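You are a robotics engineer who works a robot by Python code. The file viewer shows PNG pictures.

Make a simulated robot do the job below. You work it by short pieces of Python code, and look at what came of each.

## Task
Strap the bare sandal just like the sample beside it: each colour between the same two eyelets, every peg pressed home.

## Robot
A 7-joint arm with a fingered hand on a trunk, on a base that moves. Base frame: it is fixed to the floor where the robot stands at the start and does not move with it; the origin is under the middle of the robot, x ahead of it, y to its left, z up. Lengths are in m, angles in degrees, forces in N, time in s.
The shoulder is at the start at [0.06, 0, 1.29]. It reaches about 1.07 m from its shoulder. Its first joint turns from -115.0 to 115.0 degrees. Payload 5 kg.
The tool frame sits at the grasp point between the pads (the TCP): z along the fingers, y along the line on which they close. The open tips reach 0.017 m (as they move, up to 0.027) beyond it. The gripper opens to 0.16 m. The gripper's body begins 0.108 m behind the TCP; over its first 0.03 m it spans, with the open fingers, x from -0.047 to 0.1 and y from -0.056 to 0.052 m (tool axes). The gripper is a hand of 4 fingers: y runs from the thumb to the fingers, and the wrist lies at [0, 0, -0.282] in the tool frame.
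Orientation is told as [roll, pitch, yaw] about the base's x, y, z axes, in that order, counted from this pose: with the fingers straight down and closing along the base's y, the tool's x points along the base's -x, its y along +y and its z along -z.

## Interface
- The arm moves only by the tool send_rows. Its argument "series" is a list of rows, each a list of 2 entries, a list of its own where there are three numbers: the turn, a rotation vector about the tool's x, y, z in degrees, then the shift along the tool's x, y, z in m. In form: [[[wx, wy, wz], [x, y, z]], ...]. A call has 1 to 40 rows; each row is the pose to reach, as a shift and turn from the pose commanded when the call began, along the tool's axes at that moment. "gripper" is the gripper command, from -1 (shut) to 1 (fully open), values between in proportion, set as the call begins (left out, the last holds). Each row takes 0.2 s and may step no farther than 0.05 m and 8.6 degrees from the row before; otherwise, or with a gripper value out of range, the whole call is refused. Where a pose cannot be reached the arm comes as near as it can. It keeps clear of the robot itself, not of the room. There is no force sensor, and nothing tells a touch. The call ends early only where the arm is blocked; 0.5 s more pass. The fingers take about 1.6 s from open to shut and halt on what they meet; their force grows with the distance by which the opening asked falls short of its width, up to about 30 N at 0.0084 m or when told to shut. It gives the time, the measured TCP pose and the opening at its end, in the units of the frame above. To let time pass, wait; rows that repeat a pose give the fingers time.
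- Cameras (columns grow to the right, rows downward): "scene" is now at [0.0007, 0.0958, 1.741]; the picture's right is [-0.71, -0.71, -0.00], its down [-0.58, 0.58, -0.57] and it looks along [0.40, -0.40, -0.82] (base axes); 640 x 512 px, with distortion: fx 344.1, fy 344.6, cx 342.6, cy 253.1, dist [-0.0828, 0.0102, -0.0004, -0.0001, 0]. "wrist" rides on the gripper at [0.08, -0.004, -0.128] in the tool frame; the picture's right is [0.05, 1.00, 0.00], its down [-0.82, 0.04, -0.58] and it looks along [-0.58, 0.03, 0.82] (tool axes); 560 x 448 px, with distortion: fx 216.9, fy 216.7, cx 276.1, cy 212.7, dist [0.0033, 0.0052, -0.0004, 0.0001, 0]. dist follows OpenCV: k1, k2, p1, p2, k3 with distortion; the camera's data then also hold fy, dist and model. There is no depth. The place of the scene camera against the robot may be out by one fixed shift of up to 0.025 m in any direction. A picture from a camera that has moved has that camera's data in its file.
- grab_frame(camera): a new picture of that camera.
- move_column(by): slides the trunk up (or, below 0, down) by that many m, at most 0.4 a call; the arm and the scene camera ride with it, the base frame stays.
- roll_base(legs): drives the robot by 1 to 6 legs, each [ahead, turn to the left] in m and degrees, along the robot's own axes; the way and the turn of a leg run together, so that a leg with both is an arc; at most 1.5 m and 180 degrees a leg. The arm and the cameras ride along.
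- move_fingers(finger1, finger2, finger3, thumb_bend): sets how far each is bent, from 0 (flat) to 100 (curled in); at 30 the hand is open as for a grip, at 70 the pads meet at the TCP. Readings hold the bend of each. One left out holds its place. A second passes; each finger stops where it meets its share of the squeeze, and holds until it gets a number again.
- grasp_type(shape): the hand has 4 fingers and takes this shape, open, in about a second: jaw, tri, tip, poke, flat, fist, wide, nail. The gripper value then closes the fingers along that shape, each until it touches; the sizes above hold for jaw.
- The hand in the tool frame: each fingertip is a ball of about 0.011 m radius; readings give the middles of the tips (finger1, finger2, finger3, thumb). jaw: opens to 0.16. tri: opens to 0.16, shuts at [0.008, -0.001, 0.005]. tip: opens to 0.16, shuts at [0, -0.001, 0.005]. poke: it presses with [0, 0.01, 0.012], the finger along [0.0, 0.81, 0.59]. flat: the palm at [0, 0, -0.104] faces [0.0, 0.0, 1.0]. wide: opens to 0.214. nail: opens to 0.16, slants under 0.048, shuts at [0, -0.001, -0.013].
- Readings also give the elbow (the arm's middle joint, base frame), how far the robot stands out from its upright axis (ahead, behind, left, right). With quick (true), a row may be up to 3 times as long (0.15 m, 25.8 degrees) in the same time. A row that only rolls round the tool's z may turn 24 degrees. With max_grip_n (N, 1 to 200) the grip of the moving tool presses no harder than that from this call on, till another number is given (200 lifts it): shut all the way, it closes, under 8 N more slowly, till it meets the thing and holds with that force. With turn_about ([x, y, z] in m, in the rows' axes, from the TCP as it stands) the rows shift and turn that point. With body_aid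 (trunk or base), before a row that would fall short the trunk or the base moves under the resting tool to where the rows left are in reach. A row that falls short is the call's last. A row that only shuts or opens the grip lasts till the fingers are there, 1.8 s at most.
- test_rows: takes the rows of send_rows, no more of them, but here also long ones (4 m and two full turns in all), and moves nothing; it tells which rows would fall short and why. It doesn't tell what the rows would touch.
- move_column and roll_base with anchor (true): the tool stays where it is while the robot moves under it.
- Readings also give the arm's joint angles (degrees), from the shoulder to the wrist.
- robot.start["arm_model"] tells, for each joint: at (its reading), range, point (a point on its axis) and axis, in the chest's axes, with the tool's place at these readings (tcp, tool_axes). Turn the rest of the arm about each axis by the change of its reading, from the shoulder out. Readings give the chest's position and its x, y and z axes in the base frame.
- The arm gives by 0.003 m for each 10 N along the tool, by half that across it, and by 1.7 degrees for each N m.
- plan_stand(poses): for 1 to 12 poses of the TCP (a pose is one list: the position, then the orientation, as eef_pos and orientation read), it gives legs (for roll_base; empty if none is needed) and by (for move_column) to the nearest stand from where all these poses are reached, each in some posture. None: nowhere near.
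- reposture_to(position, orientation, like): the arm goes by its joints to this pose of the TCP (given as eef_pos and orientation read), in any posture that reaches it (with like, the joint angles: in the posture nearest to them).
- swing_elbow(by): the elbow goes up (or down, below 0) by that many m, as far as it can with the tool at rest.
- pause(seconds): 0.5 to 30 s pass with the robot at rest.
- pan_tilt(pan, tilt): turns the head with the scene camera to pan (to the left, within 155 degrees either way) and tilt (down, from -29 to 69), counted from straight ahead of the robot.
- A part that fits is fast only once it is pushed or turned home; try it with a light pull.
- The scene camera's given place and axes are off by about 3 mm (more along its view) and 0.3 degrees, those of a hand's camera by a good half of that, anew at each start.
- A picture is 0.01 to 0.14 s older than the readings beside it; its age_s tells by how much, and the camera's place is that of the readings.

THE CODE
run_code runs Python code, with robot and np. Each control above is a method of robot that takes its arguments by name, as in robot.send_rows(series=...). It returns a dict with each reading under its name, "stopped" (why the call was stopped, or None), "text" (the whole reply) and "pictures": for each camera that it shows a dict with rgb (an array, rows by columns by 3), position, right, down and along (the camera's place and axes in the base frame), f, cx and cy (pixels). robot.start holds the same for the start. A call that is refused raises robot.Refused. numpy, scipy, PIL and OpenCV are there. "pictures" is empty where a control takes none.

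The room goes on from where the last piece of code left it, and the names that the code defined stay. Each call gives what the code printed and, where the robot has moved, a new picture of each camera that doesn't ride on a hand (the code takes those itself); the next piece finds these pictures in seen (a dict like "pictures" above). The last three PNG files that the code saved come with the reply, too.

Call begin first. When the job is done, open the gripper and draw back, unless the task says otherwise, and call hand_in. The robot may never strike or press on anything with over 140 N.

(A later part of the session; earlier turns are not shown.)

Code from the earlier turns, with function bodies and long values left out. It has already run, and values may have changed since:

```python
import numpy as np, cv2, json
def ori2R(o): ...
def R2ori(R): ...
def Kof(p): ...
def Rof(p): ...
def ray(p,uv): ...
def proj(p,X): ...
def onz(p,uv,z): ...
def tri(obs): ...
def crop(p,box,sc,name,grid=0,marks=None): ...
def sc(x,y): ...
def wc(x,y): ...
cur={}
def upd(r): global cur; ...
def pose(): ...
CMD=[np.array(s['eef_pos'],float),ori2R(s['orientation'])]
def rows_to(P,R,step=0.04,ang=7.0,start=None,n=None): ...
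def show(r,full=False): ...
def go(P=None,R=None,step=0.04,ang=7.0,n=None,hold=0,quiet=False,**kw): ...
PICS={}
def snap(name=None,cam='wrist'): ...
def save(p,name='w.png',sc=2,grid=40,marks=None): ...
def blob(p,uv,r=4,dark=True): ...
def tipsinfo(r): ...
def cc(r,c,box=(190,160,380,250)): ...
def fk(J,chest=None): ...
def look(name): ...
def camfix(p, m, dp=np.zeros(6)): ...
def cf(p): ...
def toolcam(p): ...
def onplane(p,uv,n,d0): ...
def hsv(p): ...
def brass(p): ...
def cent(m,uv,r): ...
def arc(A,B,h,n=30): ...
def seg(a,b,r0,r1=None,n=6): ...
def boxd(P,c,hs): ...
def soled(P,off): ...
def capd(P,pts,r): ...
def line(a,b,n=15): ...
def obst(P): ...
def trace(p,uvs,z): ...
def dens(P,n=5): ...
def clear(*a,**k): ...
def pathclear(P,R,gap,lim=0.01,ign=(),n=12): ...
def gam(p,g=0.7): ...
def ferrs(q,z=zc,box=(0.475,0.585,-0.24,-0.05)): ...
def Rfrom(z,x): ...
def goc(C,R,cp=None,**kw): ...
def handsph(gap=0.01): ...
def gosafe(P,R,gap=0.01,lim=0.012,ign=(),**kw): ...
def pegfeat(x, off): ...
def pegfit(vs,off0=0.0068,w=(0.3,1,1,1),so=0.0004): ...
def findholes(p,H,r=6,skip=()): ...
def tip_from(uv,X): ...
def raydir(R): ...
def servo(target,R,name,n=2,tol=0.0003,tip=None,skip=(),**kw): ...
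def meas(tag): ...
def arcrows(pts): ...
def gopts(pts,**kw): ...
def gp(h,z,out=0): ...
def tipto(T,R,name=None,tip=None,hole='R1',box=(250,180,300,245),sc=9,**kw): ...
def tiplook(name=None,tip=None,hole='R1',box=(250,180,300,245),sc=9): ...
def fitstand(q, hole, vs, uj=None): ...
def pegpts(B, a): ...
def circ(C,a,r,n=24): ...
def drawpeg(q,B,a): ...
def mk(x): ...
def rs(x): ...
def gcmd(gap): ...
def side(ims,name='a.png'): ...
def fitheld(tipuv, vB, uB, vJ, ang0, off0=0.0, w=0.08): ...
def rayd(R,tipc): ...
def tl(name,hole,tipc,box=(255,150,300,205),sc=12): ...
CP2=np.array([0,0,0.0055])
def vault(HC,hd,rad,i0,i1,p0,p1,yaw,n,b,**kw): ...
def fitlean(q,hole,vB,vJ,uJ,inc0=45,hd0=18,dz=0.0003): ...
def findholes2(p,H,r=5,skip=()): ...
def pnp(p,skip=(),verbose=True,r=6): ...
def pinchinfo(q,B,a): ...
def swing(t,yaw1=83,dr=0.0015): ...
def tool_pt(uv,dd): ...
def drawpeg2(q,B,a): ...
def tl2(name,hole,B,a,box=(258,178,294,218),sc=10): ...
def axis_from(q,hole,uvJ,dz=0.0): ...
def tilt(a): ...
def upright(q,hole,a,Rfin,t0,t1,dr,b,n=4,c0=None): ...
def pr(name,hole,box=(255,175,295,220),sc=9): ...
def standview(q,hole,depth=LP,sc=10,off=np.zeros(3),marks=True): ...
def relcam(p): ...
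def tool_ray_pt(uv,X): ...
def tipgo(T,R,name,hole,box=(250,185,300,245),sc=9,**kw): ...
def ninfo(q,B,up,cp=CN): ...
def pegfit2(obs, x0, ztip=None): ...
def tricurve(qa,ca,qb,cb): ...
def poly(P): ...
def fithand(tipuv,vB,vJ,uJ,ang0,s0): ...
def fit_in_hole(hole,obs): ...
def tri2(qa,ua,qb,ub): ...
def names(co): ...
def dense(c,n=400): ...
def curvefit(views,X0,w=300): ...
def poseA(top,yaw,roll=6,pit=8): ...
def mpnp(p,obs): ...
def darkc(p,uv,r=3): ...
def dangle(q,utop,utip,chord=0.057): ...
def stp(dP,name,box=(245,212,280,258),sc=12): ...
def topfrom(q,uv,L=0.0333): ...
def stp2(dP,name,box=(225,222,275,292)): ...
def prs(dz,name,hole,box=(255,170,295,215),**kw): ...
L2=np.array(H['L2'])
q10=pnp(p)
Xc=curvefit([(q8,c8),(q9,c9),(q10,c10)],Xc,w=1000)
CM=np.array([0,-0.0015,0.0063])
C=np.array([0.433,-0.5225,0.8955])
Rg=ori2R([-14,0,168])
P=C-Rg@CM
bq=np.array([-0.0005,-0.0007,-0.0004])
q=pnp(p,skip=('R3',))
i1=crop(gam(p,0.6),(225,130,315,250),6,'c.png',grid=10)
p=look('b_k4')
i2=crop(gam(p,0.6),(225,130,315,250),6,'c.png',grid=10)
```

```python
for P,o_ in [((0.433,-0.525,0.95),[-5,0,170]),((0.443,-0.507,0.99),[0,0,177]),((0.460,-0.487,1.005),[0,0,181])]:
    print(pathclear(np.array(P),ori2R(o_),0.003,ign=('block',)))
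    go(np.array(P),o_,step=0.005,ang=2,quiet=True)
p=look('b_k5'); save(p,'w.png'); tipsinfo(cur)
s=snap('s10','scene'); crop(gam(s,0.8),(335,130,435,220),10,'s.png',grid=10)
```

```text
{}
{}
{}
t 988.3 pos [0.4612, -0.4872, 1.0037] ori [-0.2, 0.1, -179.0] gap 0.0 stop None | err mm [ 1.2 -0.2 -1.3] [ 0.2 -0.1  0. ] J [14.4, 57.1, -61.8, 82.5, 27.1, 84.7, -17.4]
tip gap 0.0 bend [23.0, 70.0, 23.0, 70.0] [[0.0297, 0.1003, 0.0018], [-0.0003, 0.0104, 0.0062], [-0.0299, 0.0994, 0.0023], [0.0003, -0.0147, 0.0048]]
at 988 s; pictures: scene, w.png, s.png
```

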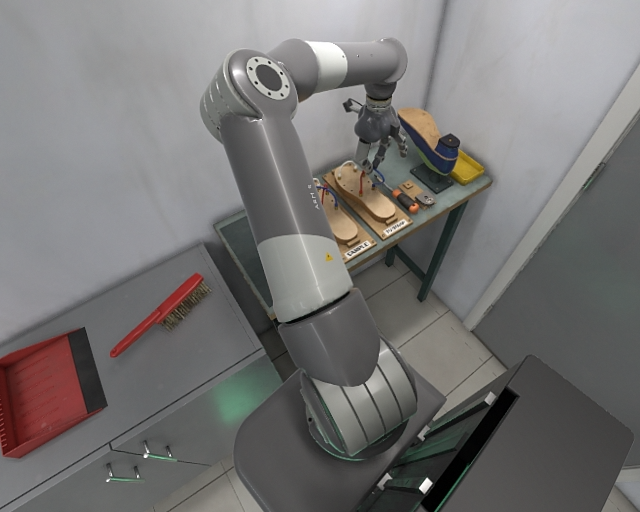

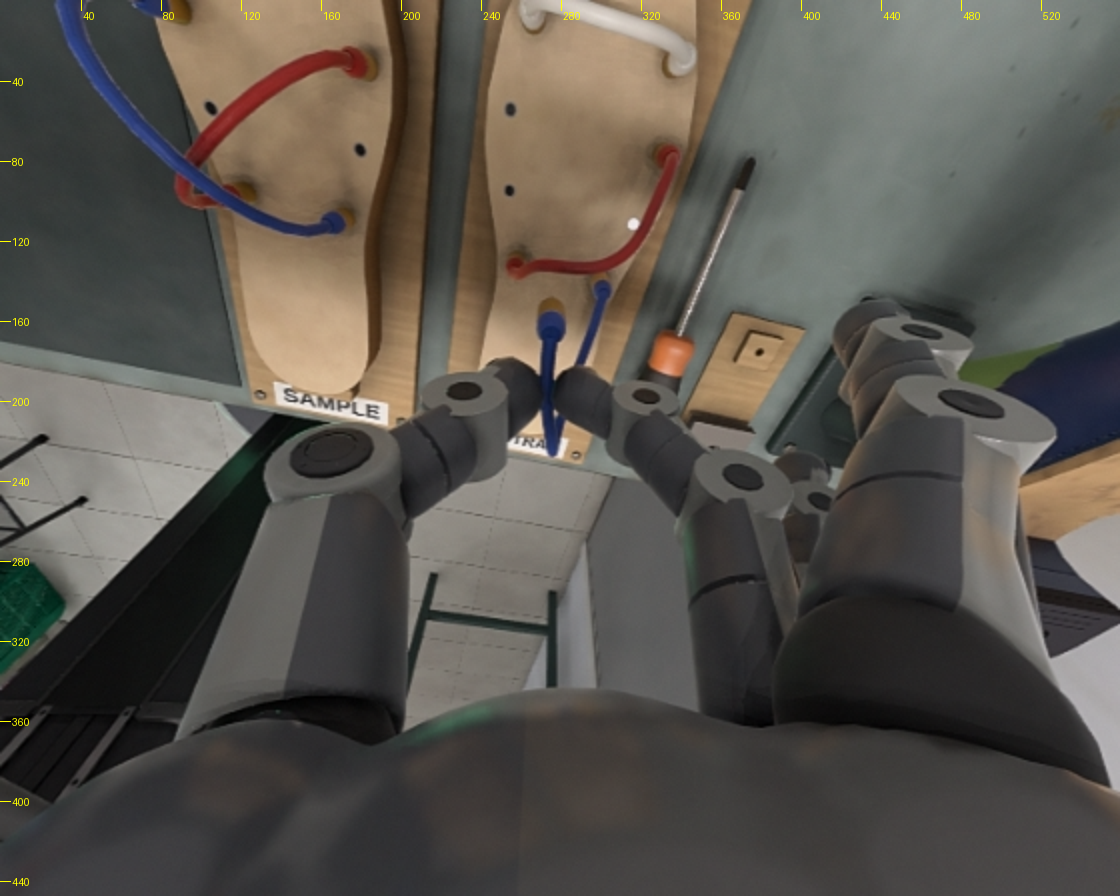

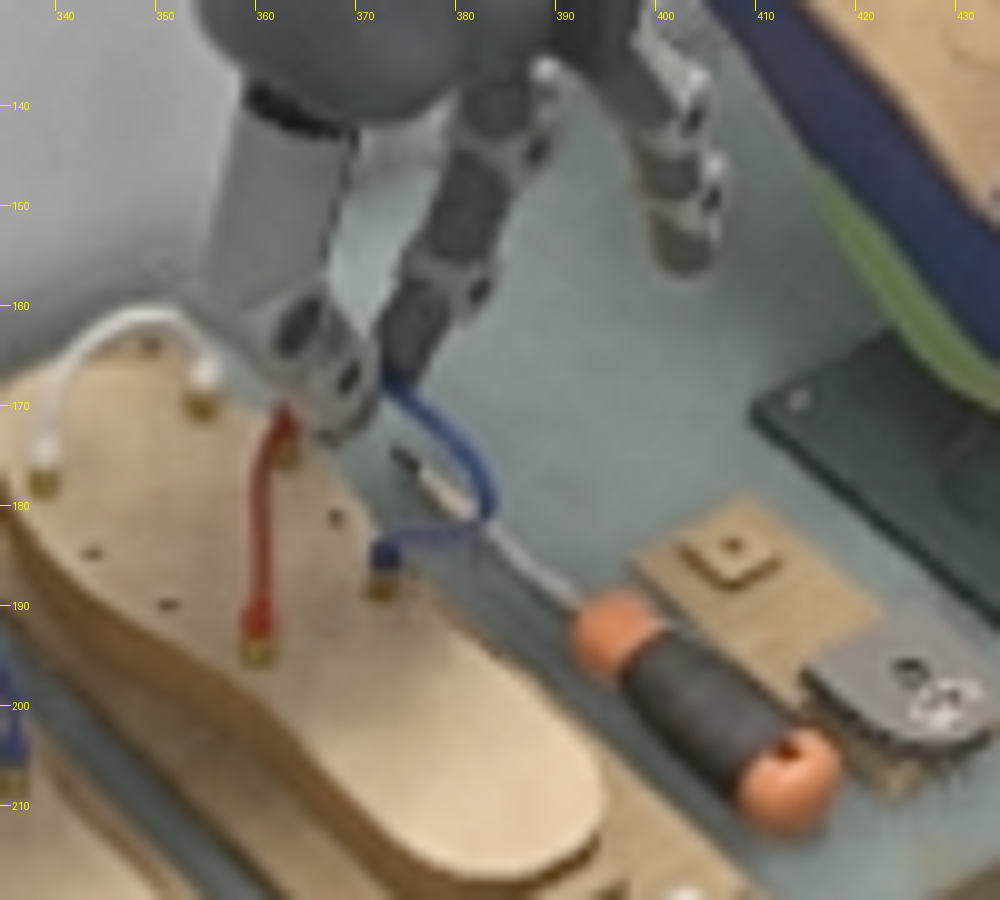

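```python
for P,o_ in [((0.49,-0.472,1.0),[0,-4,182]),((0.512,-0.465,0.975),[0,-9,182]),((0.522,-0.464,0.955),[0,-10,182])]:
    print(pathclear(np.array(P),ori2R(o_),0.003,lim=0.015))
    go(np.array(P),o_,step=0.004,ang=2,quiet=True)
upd(robot.pause(seconds=1.0))
p=look('b_k6'); q=pnp(p); save(p,'w.png'); tipsinfo(cur)
crop(gam(p,0.6),(250,115,300,200),10,'c.png',grid=5,marks=[proj(q,L2)[0]])
s=snap('s11','scene'); crop(gam(s,0.8),(320,130,420,220),10,'s.png',grid=10)
```

```text
{}
{('f2', 'red'): (14.3, 0.83)}
{('f2', 'red'): (13.7, 0.33)}
t 996.5 pos [0.5216, -0.4646, 0.9542] ori [-0.1, -9.8, -178.1] gap 0.0 stop None | err mm [-0.4 -0.6 -0.8] [ 0.1 -0.2 -0.1] J [12.5, 68.5, -61.4, 68.2, 21.3, 92.1, -7.4]
  pnp ['R3', 'L2'] d mm [ 0.52 -0.6  -0.73] deg [ 0.   -0.02 -0.01] max res 0.02
tip gap 0.0 bend [23.0, 70.0, 23.0, 70.0] [[0.0297, 0.1003, 0.0018], [-0.0003, 0.0104, 0.0062], [-0.0299, 0.0994, 0.0023], [0.0003, -0.0147, 0.0048]]
at 996 s; pictures: scene, w.png, c.png, s.png
```

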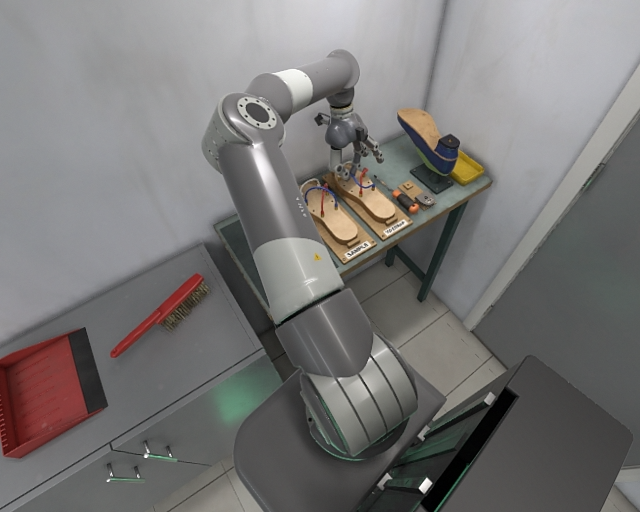

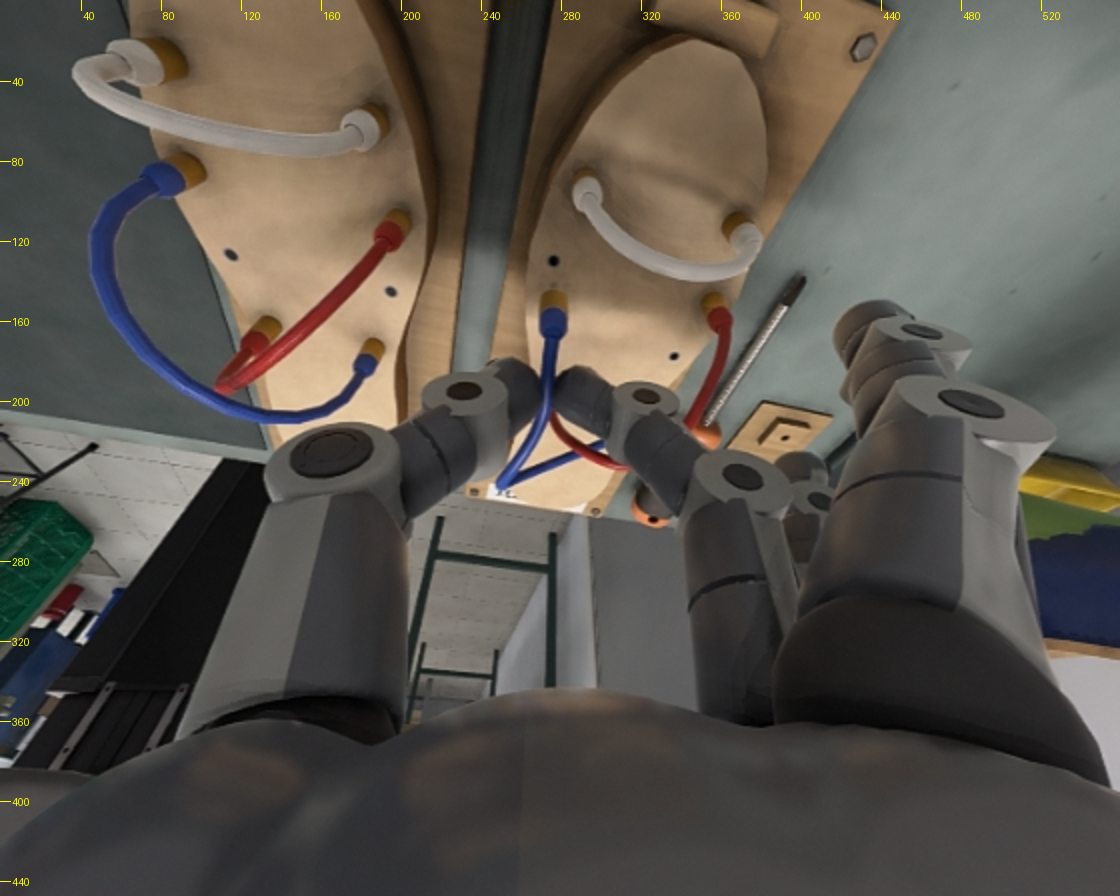

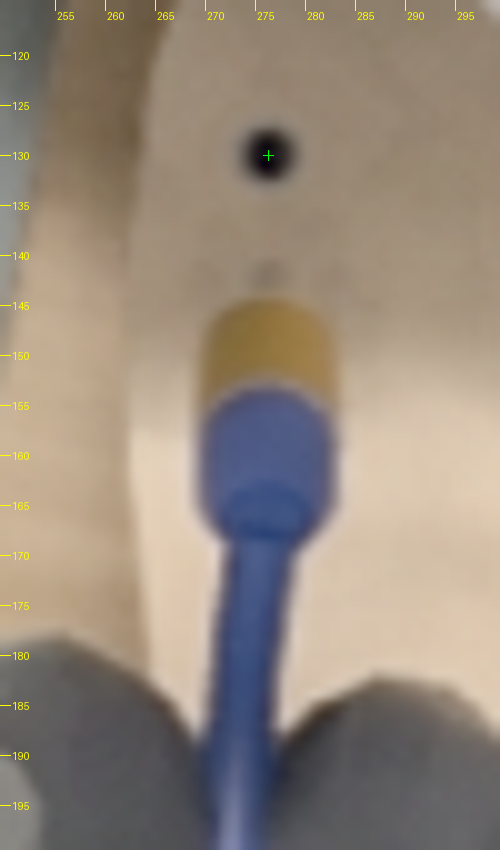

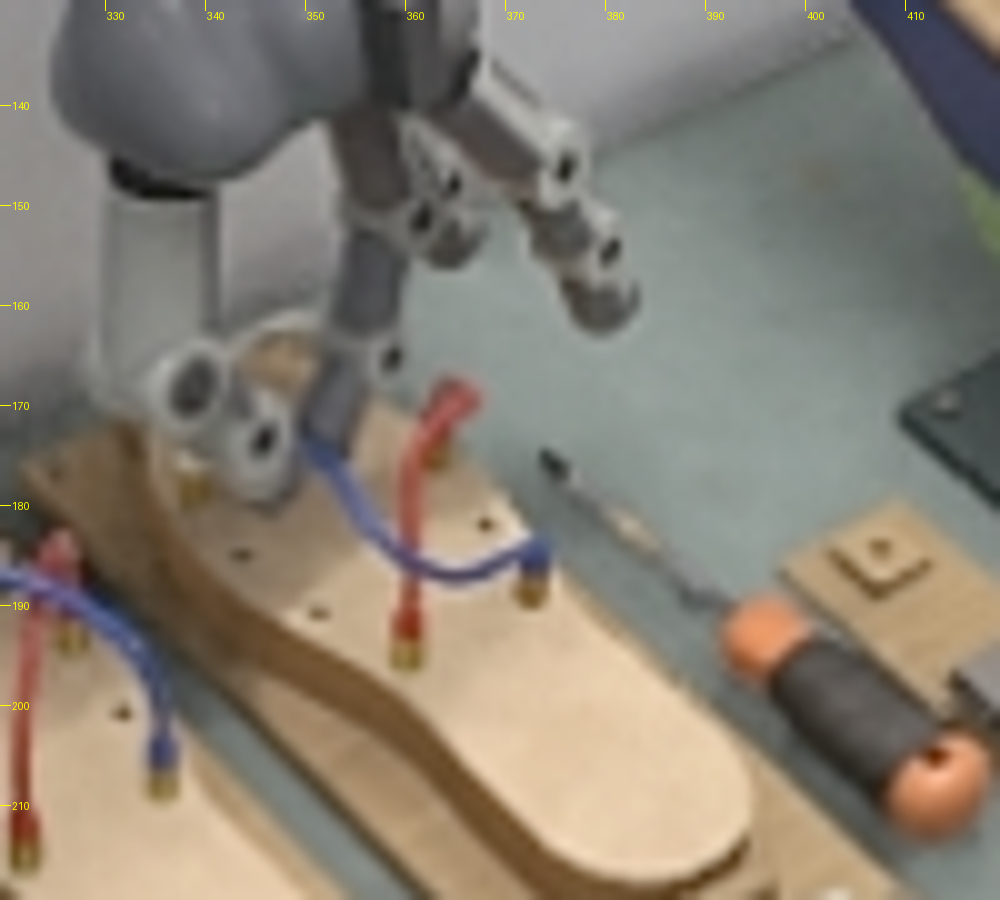

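```python
def dangle2(q,utop,utip,hole,L=0.0325):
    o,d1=ray(q,utop); o,d2=ray(q,utip); Cp=q['P']+q['R']@CM
    # top and tip share a plumb line
    h1=d1[:2]@d1[:2]; A_=np.c_[d1,-d2]; t=np.linalg.lstsq(A_,np.array([0,0,L]),rcond=None)[0]
    top=o+t[0]*d1; tp=o+t[1]*d2
    print('plumb fit: top-hole',((top-hole)*1000).round(1),'tip-hole',((tp-hole)*1000).round(1),'top in tool',(q['R'].T@(top-Cp)*1000).round(1))
    ds=np.linspace(0.13,0.17,401); X=o+ds[:,None]*d1; Tt=(X-Cp)@q['R']
    k=np.argmin(np.abs(Tt[:,0]-0.0238)); top2=X[k]; tp2=o+d2*((top2[2]-L)-o[2])/d2[2]
    print('chord fit: top-hole',((top2-hole)*1000).round(1),'tip-hole',((tp2-hole)*1000).round(1),'top in tool',(Tt[k]*1000).round(1),'ray',d2.round(2))
    return top2,tp2,d2
top,tp,dv=dangle2(q,(275.8,165.5),(276.1,142.5),L2)
want=L2-dv*0.008
print(((want-tp)*1000).round(1), pathclear(CMD[0]+want-tp,CMD[1],0.003,lim=0.012))
go(CMD[0]+want-tp,CMD[1],step=0.003,quiet=True)
upd(robot.pause(seconds=1.0))
p=look('b_k7'); q=pnp(p,skip=('L2',)); save(p,'w.png')
crop(gam(p,0.6),(256,125,296,180),15,'c.png',grid=5,marks=[proj(q,L2)[0]])
```

```text
plumb fit: top-hole [-1.  -0.3 52.5] tip-hole [-1.  -0.1 20. ] top in tool [21.8  0.8  2.7]
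chord fit: top-hole [ 1.8 -0.1 56.9] tip-hole [ 1.2  0.1 24.4] top in tool [23.8  0.7 -2.1] ray [-0.45 -0.03 -0.89]
[  2.4   0.2 -17.3] {}
t 999.7 pos [0.5257, -0.4632, 0.9375] ori [-0.1, -9.8, -178.1] gap 0.0 stop None | err mm [ 1.3  0.6 -0.2] [ 0.1 -0.2 -0.1] J [12.5, 69.8, -60.6, 68.1, 22.7, 90.5, -6.5]
  pnp ['R3'] d mm [ 0.57  0.36 -0.65] deg [ 0.03 -0.02  0.01] max res 0.02
at 1000 s; pictures: scene, w.png, c.png
```

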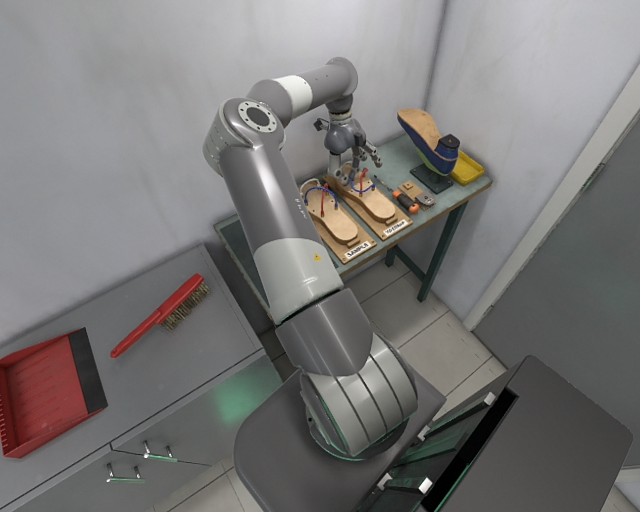

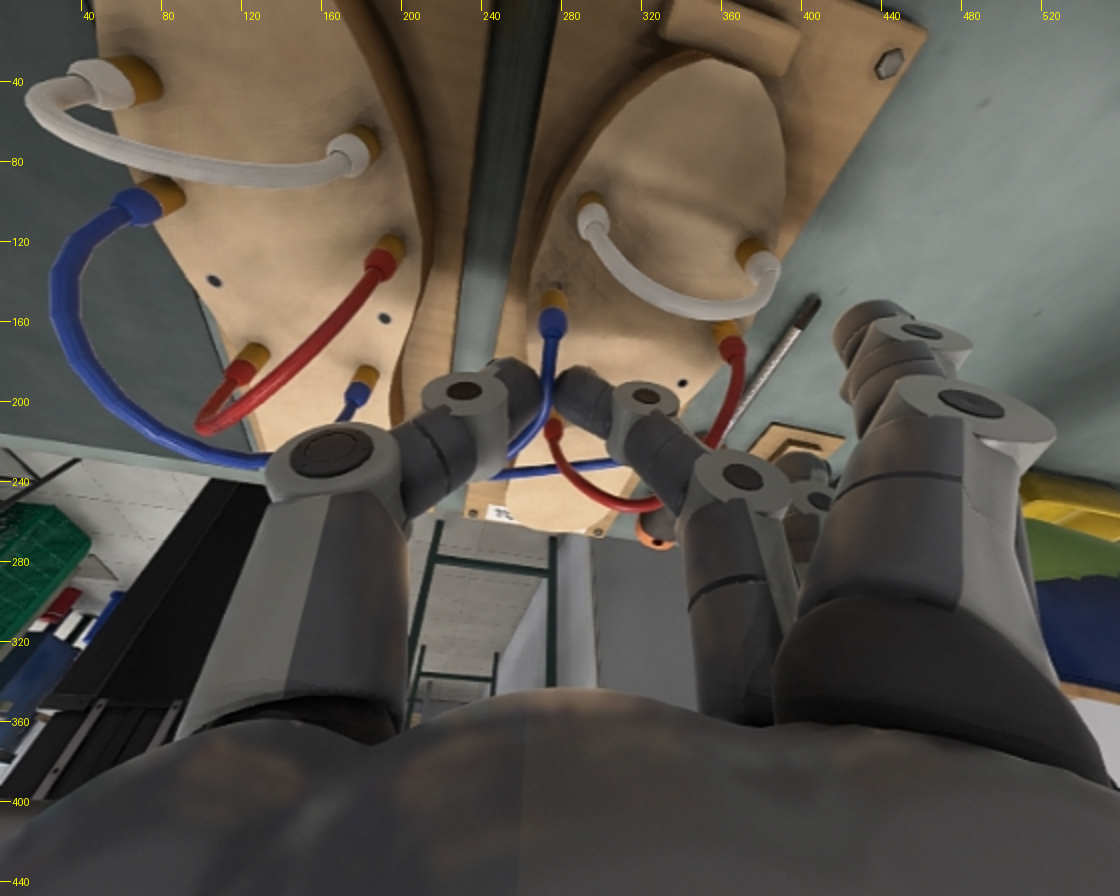

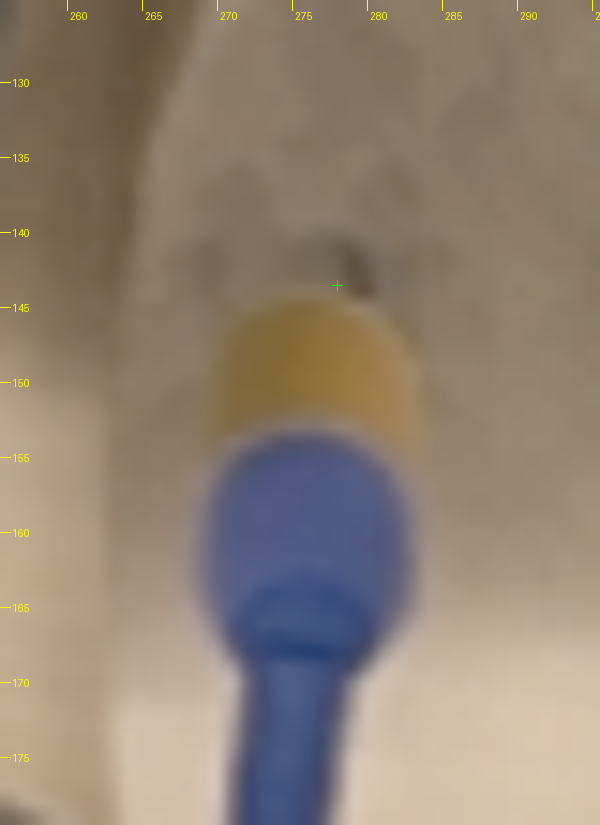

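```python
def stp3(dP,name,box=(260,130,292,178),sc=12):
    go(CMD[0]+np.array(dP),CMD[1],step=0.0015,quiet=True)
    upd(robot.pause(seconds=0.8)); p=snap(name); q=pnp(p,skip=('L2',))
    print(name,cur['eef_pos'],'hole px',proj(q,L2)[0].round(1),'pinch-hole',((q['P']+q['R']@CM-L2)*1000).round(1))
    return crop(gam(p,0.6),box,sc,'c.png',grid=5)
i1=stp3(np.array([0,-0.0013,0])+dv*0.002,'b_m1')
i2=stp3(dv*0.002,'b_m2')
side([i1,i2],'a.png')
```

```text
pnp ['R3'] d mm [ 0.19  0.03 -0.16] deg [ 0.01 -0.01  0.01] max res 0.01
b_m1 [0.5246, -0.4645, 0.9344] hole px [276.  142.9] pinch-hole [-20.1  -0.   40.1]
  pnp ['R3'] d mm [ 0.82 -0.28 -0.37] deg [ 0.   -0.02  0.02] max res 0.01
b_m2 [0.5227, -0.4654, 0.9342] hole px [275.1 142.6] pinch-hole [-20.9  -0.8  38.9]
at 1003 s; pictures: scene, c.png, a.png
```

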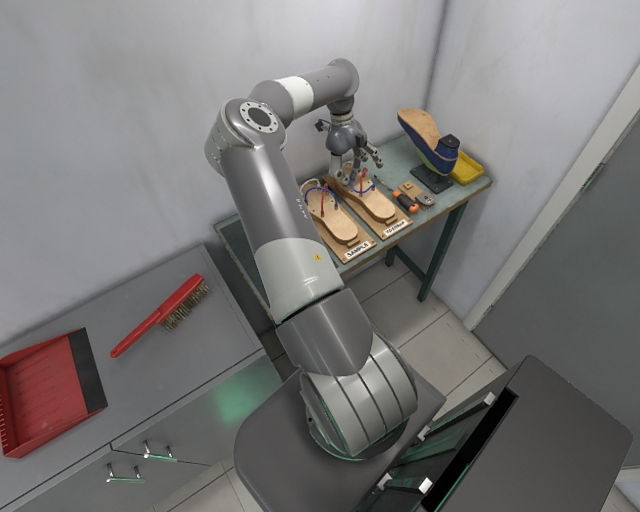

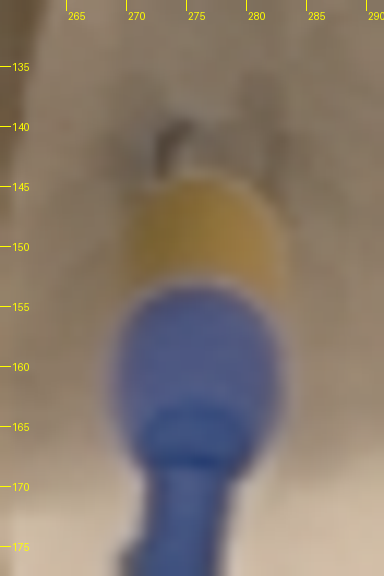

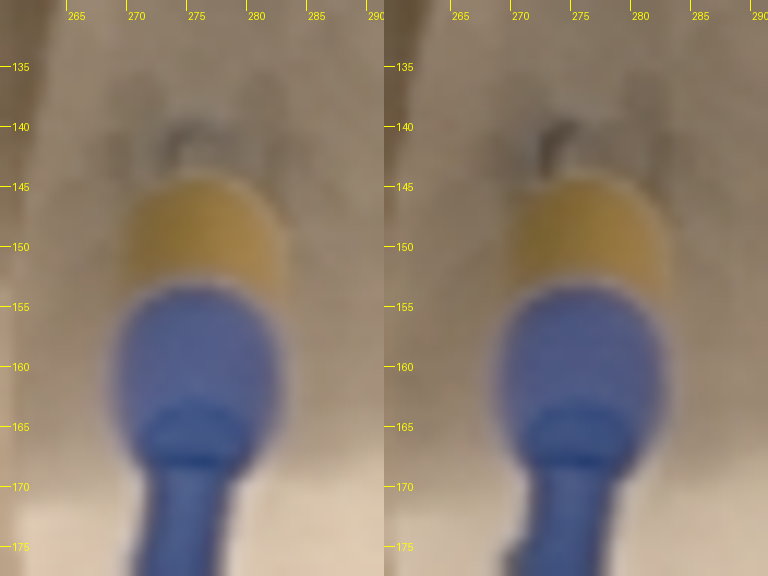

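```python
i1=stp3(np.array([0,0.0008,0])+dv*0.0015,'b_m3')
i2=stp3(dv*0.0015,'b_m4')
i3=stp3(np.array([-0.0003,0,-0.002]),'b_m5')
side([i1,i2,i3],'a.png')
```

```text
pnp ['R3'] d mm [-0.17 -0.16  0.2 ] deg [-0.01  0.01 -0.  ] max res 0.01
b_m3 [0.5235, -0.4645, 0.9319] hole px [276.4 142.3] pinch-hole [-21.8   0.1  37.6]
  pnp ['R3'] d mm [ 0.75 -0.21 -0.37] deg [ 0.01 -0.02  0.02] max res 0.01
b_m4 [0.5222, -0.4646, 0.9319] hole px [276.2 143. ] pinch-hole [-21.9  -0.   36.4]
  pnp ['R3'] d mm [ 0.38  0.5  -0.57] deg [ 0.03 -0.01  0.01] max res 0.01
b_m5 [0.522, -0.466, 0.9294] hole px [276.3 143.8] pinch-hole [-22.5   0.   33.9]
at 1007 s; pictures: scene, c.png, a.png
```

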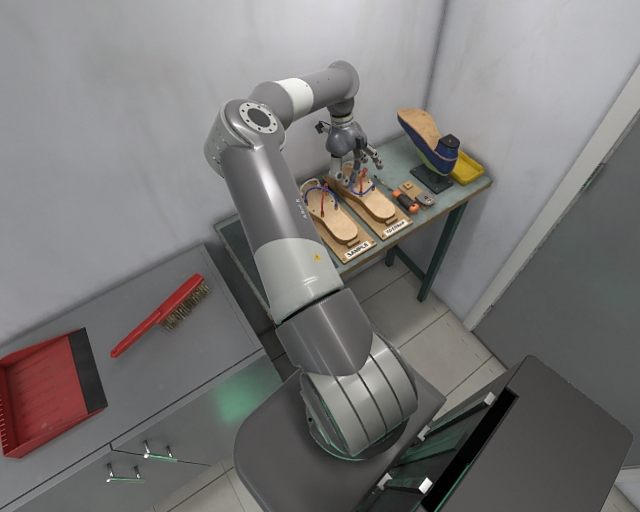

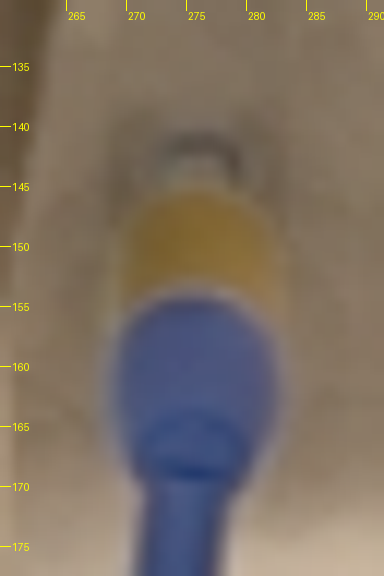

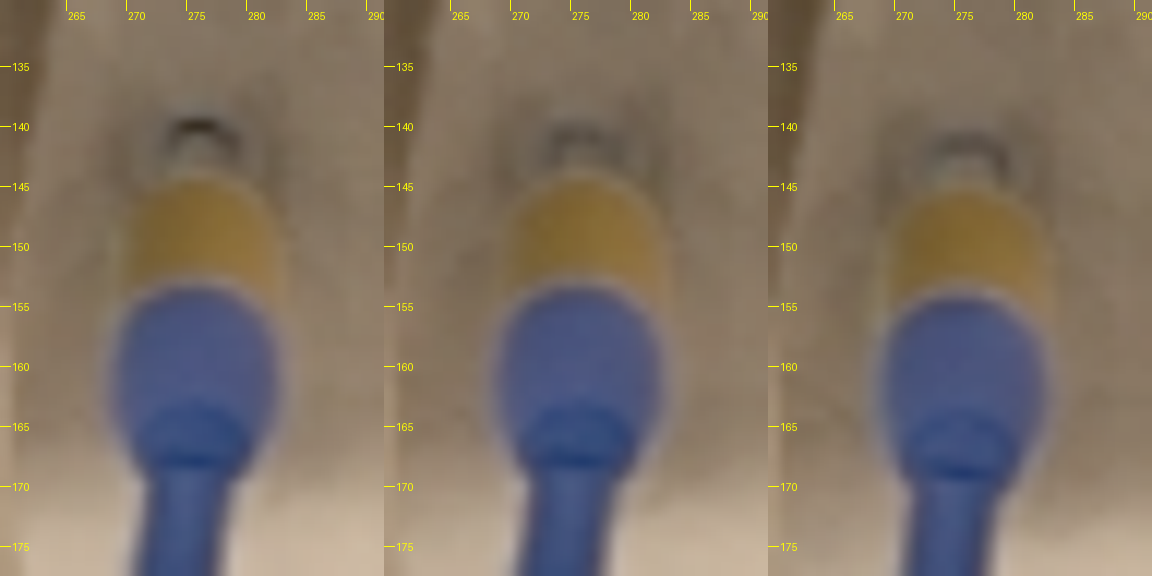

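```python
p=PICS['b_m5']; q=pnp(p,skip=('L2',)); bq=q['P']-CMD[0]
Btop=L2+np.array([0,0,0.0315])
BT=q['R'].T@(Btop-q['P']); print(BT,bq, proj(q,Btop))
R1_=ori2R([0,-3,174])
P=Btop-R1_@BT-bq+np.array([0.0003,0,-0.003])
print(P,pathclear(P,R1_,0.012,lim=0.012))
go(P,R1_,n=6,quiet=True)
upd(robot.pause(seconds=0.6)); p=snap('b_m6'); q=pnp(p,skip=('L2',))
save(p,'w.png'); crop(gam(p,0.6),(256,125,296,180),14,'c.png',grid=5,marks=[proj(q,L2)[0],proj(q,Btop)[0]])
s=snap('s12','scene'); crop(gam(s,0.8),(320,150,400,220),12,'s.png',grid=10)
```

```text
pnp ['R3'] d mm [ 0.38  0.5  -0.57] deg [ 0.03 -0.01  0.01] max res 0.01
[ 0.02254781 -0.00075185  0.00487085] [ 0.0004116  -0.00113418 -0.00060939] [[275.76578424 166.90685787]]
[ 0.52037414 -0.46146777  0.92389123] {('f1', 'white'): (9.0, 0.08), ('f2', 'red'): (6.2, 1.0), ('f3', 'red'): (11.8, 1.0)}
  pnp ['R3'] d mm [ 0.21 -0.46  0.01] deg [-0.01 -0.    0.01] max res 0.01
at 1010 s; pictures: scene, w.png, c.png, s.png
```

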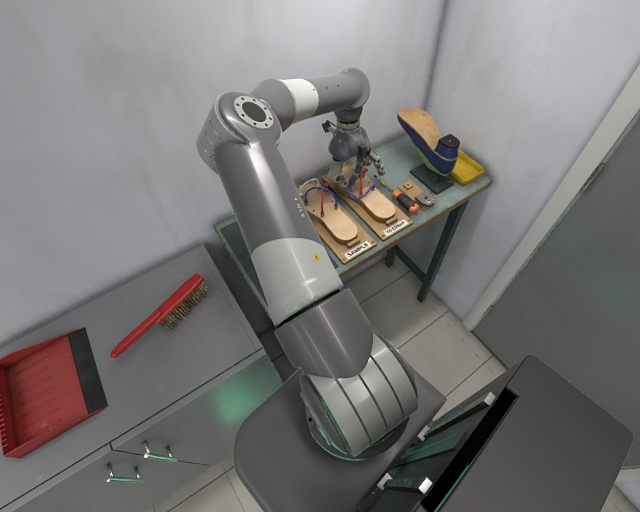

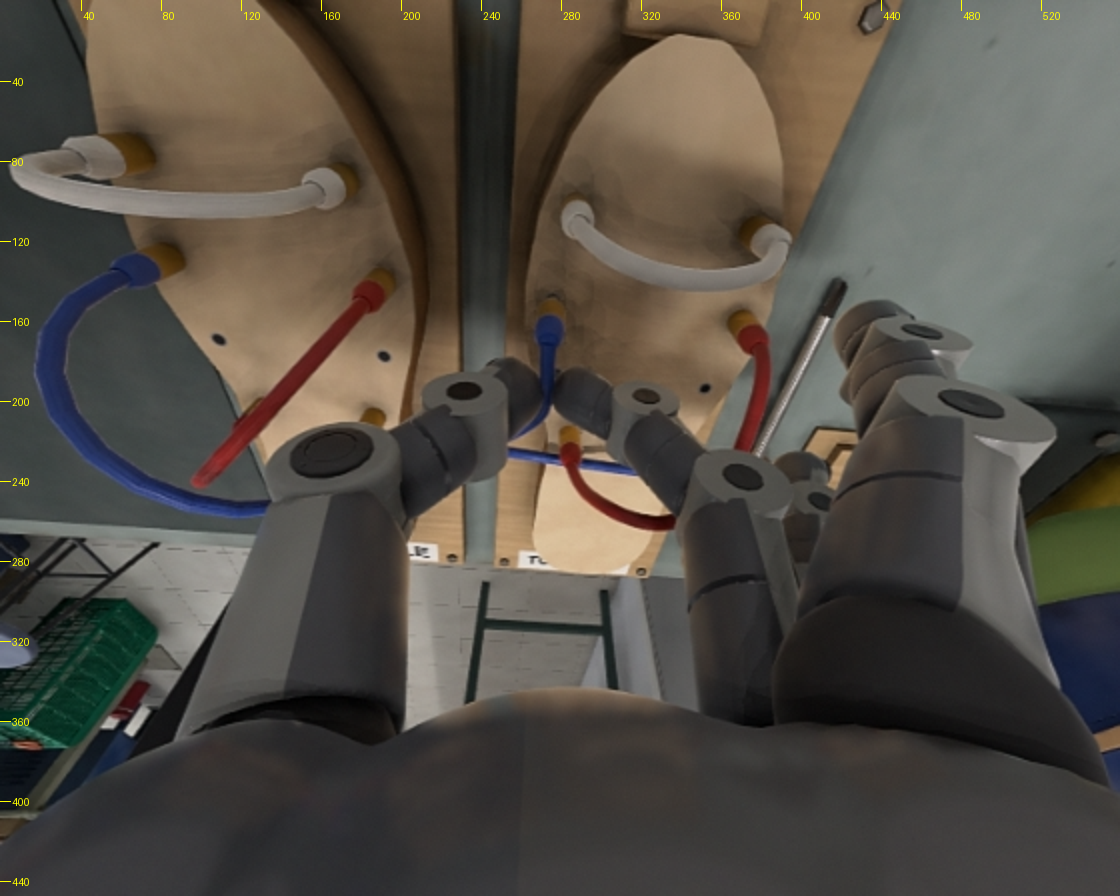

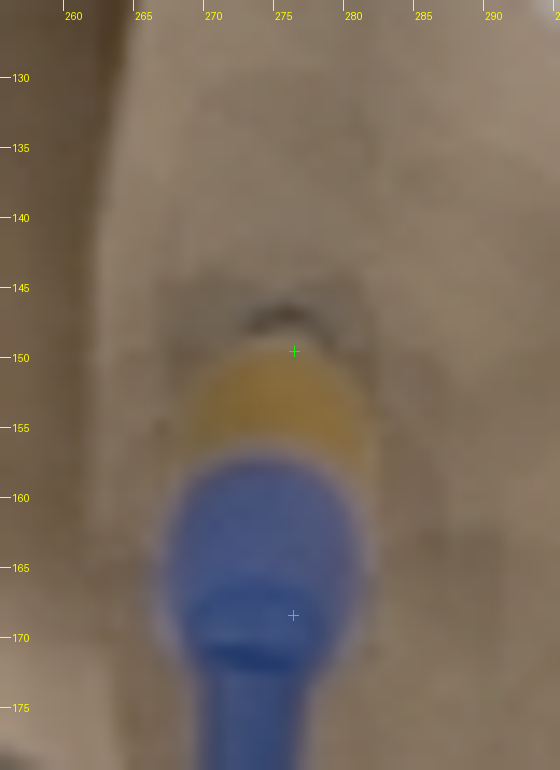

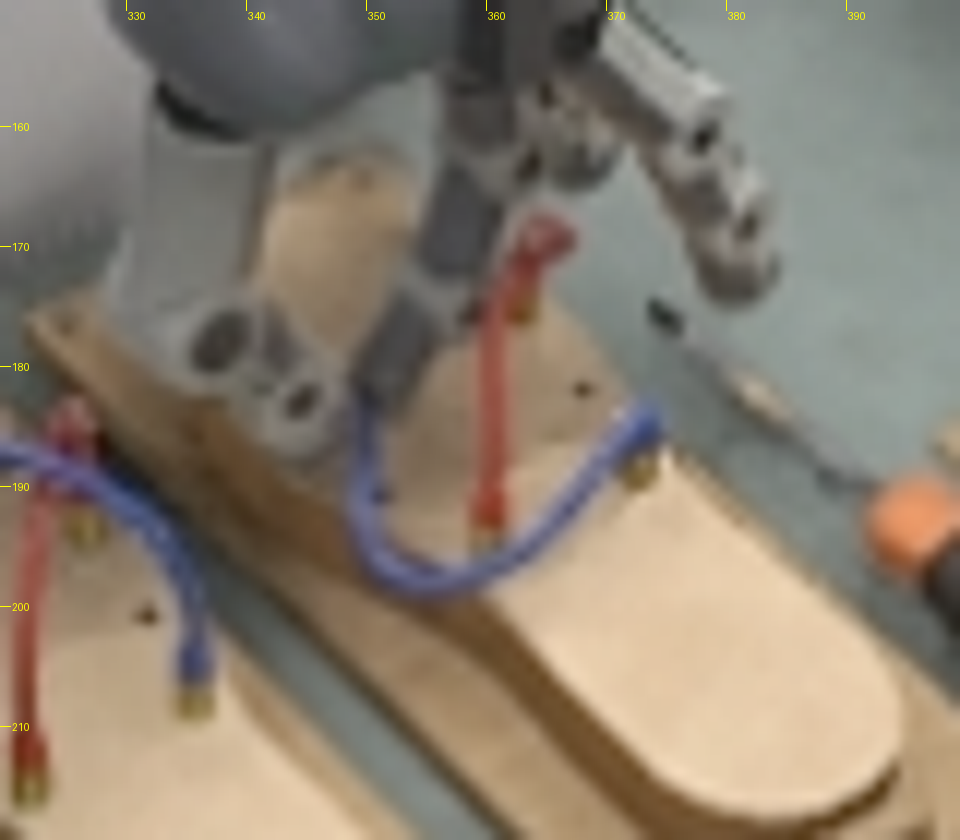

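```python
go(CMD[0]+np.array([0.0005,-0.0008,0]),CMD[1],n=2,quiet=True)
go(CMD[0],CMD[1],n=1,hold=4,gripper=-0.84,max_grip_n=200,quiet=True)
upd(robot.pause(seconds=0.6)); p=snap('b_m7'); q=pnp(p,skip=('L2',)); tipsinfo(cur)
save(p,'w.png'); crop(gam(p,0.6),(246,125,306,215),10,'c.png',grid=5,marks=[proj(q,L2)[0],proj(q,Btop)[0]])
s=snap('s13','scene'); crop(gam(s,0.8),(320,150,400,220),12,'s.png',grid=10)
```

```text
pnp ['R3'] d mm [ 0.78 -0.28 -0.29] deg [ 0.   -0.01  0.02] max res 0.01
tip gap 0.0141 bend [2.0, 67.0, 2.0, 67.0] [[0.0301, 0.1244, -0.0153], [0.0003, 0.0171, 0.0056], [-0.0303, 0.1246, -0.0151], [-0.0003, -0.0187, 0.0041]]
at 1013 s; pictures: scene, w.png, c.png, s.png
```

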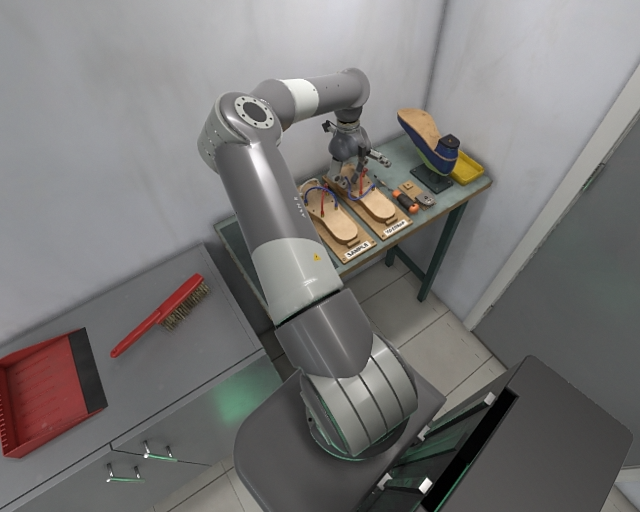

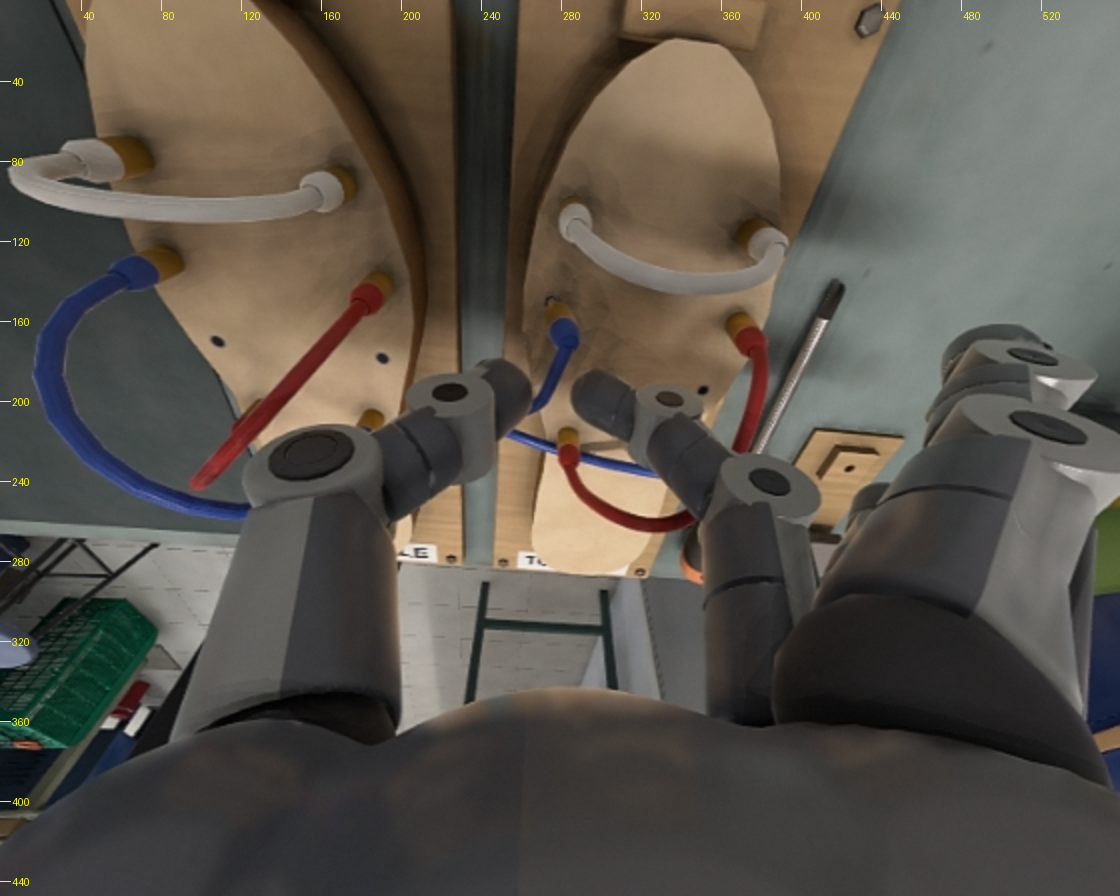

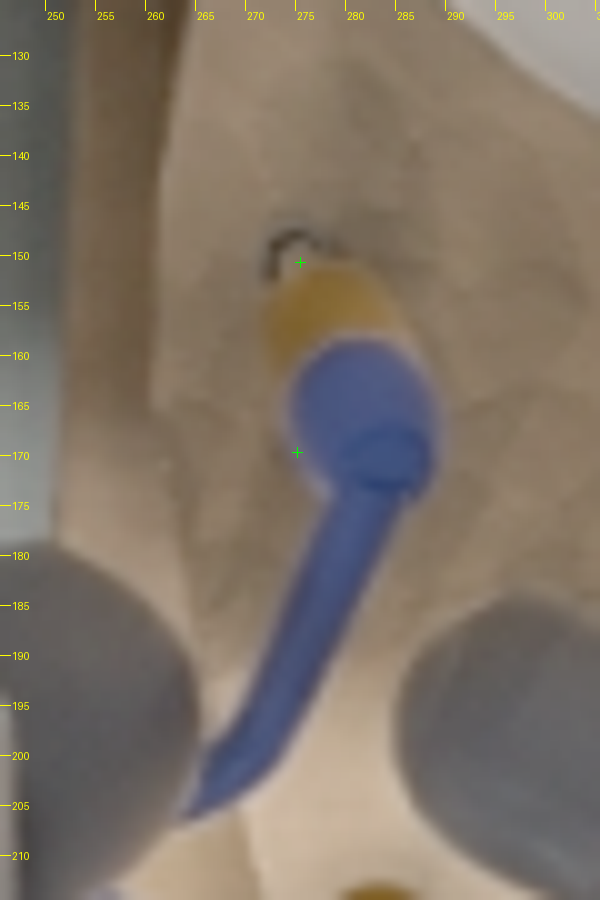

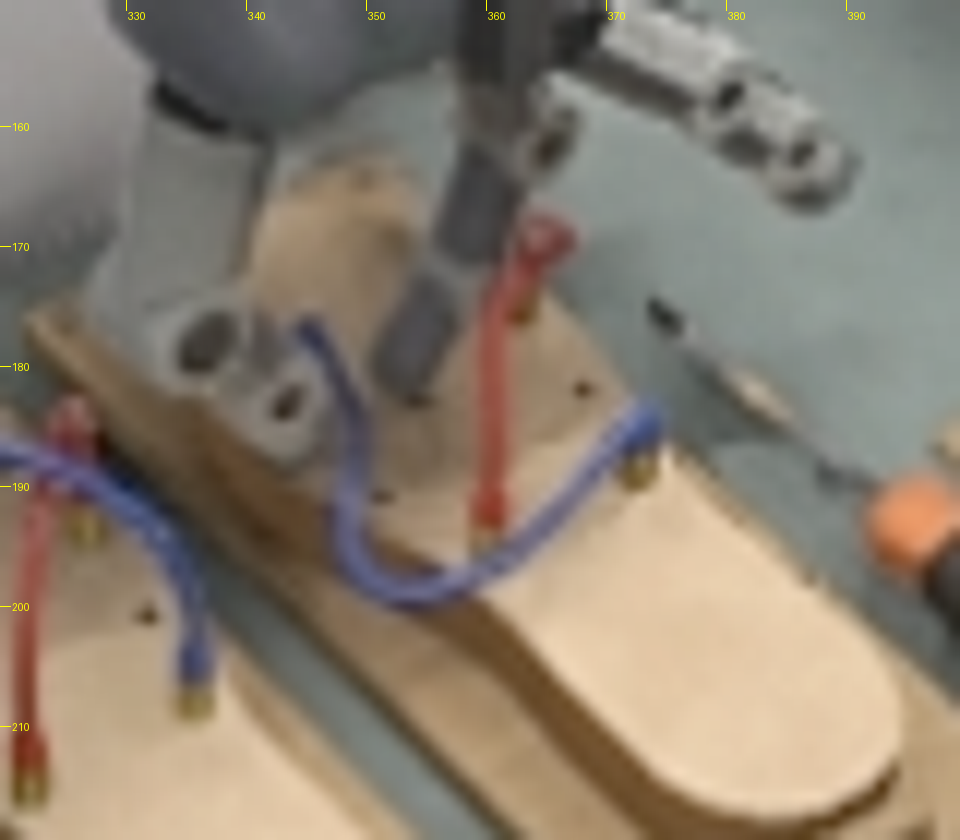

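```python
def topfrom(q,uv,hole,L=0.0315):
    o,dv=ray(q,uv); ds=np.linspace(0.1,0.25,1501); X=o+ds[:,None]*dv
    dd=np.linalg.norm(X-hole,axis=1); k=np.where(dd<L)[0]
    T_=X[k[0]] if len(k) else X[np.argmin(dd)]
    print('pt-hole',((T_-hole)*1000).round(1)); return T_
T_=topfrom(q,(283.9,169.8),L2)
M_=topfrom(q,(281.9,165.6),L2,0.0265)
bq=q['P']-CMD[0]; print(bq)
Cg=L2+(T_-L2)/0.0315*0.0258
Rp=ori2R([0,-3,176])
P=Cg-Rp@CP2-bq
print(pathclear(P,Rp,0.018,lim=0.012), clear(L2+[0,0,0.013]-Rp@CP2,Rp,0.005)[:5])
mid=(CMD[0]+P)/2; mid[1]=P[1]+0.001; mid[0]-=0.002
go(CMD[0],CMD[1],n=1,hold=1,gripper=-0.78,quiet=True)
go(mid,Rp,step=0.002,quiet=True)
p=look('b_m8'); q=pnp(p,skip=('L2',))
i1=crop(gam(p,0.6),(246,135,306,225),8,'c.png',grid=5,marks=[proj(q,L2)[0],proj(q,Cg)[0],proj(q,T_)[0]]); save(p,'w.png')
```

```text
pt-hole [-0.6 -5.6 31. ]
pt-hole [ 0.1 -4.4 26.1]
[ 0.00028885 -0.00074633 -0.00028989]
{('f2', 'red'): (6.1, 0.08), ('f3', 'red'): (9.7, 0.67), ('th', 'sstraps'): (10.6, 0.5), ('f1', 'white'): (10.4, 0.75), ('f2', 'white'): (7.9, 1.0)} [(0.8, 'f3', 'red'), (1.5, 'f2', 'sole'), (1.9, 'th', 'sole'), (2.6, 'f1', 'white'), (4.5, 'th', 'sstraps')]
t 1015.2 pos [0.5315, -0.4672, 0.921] ori [0.1, -3.0, 175.8] gap 0.0184 stop None | err mm [ 2.  -0.2 -0.9] [-0.1  0.  -0.2] J [12.4, 69.2, -60.6, 73.0, 32.2, 84.6, -3.9]
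  pnp [] d mm [0. 0. 0.] deg [0. 0. 0.] max res None
at 1015 s; pictures: scene, c.png, w.png
```

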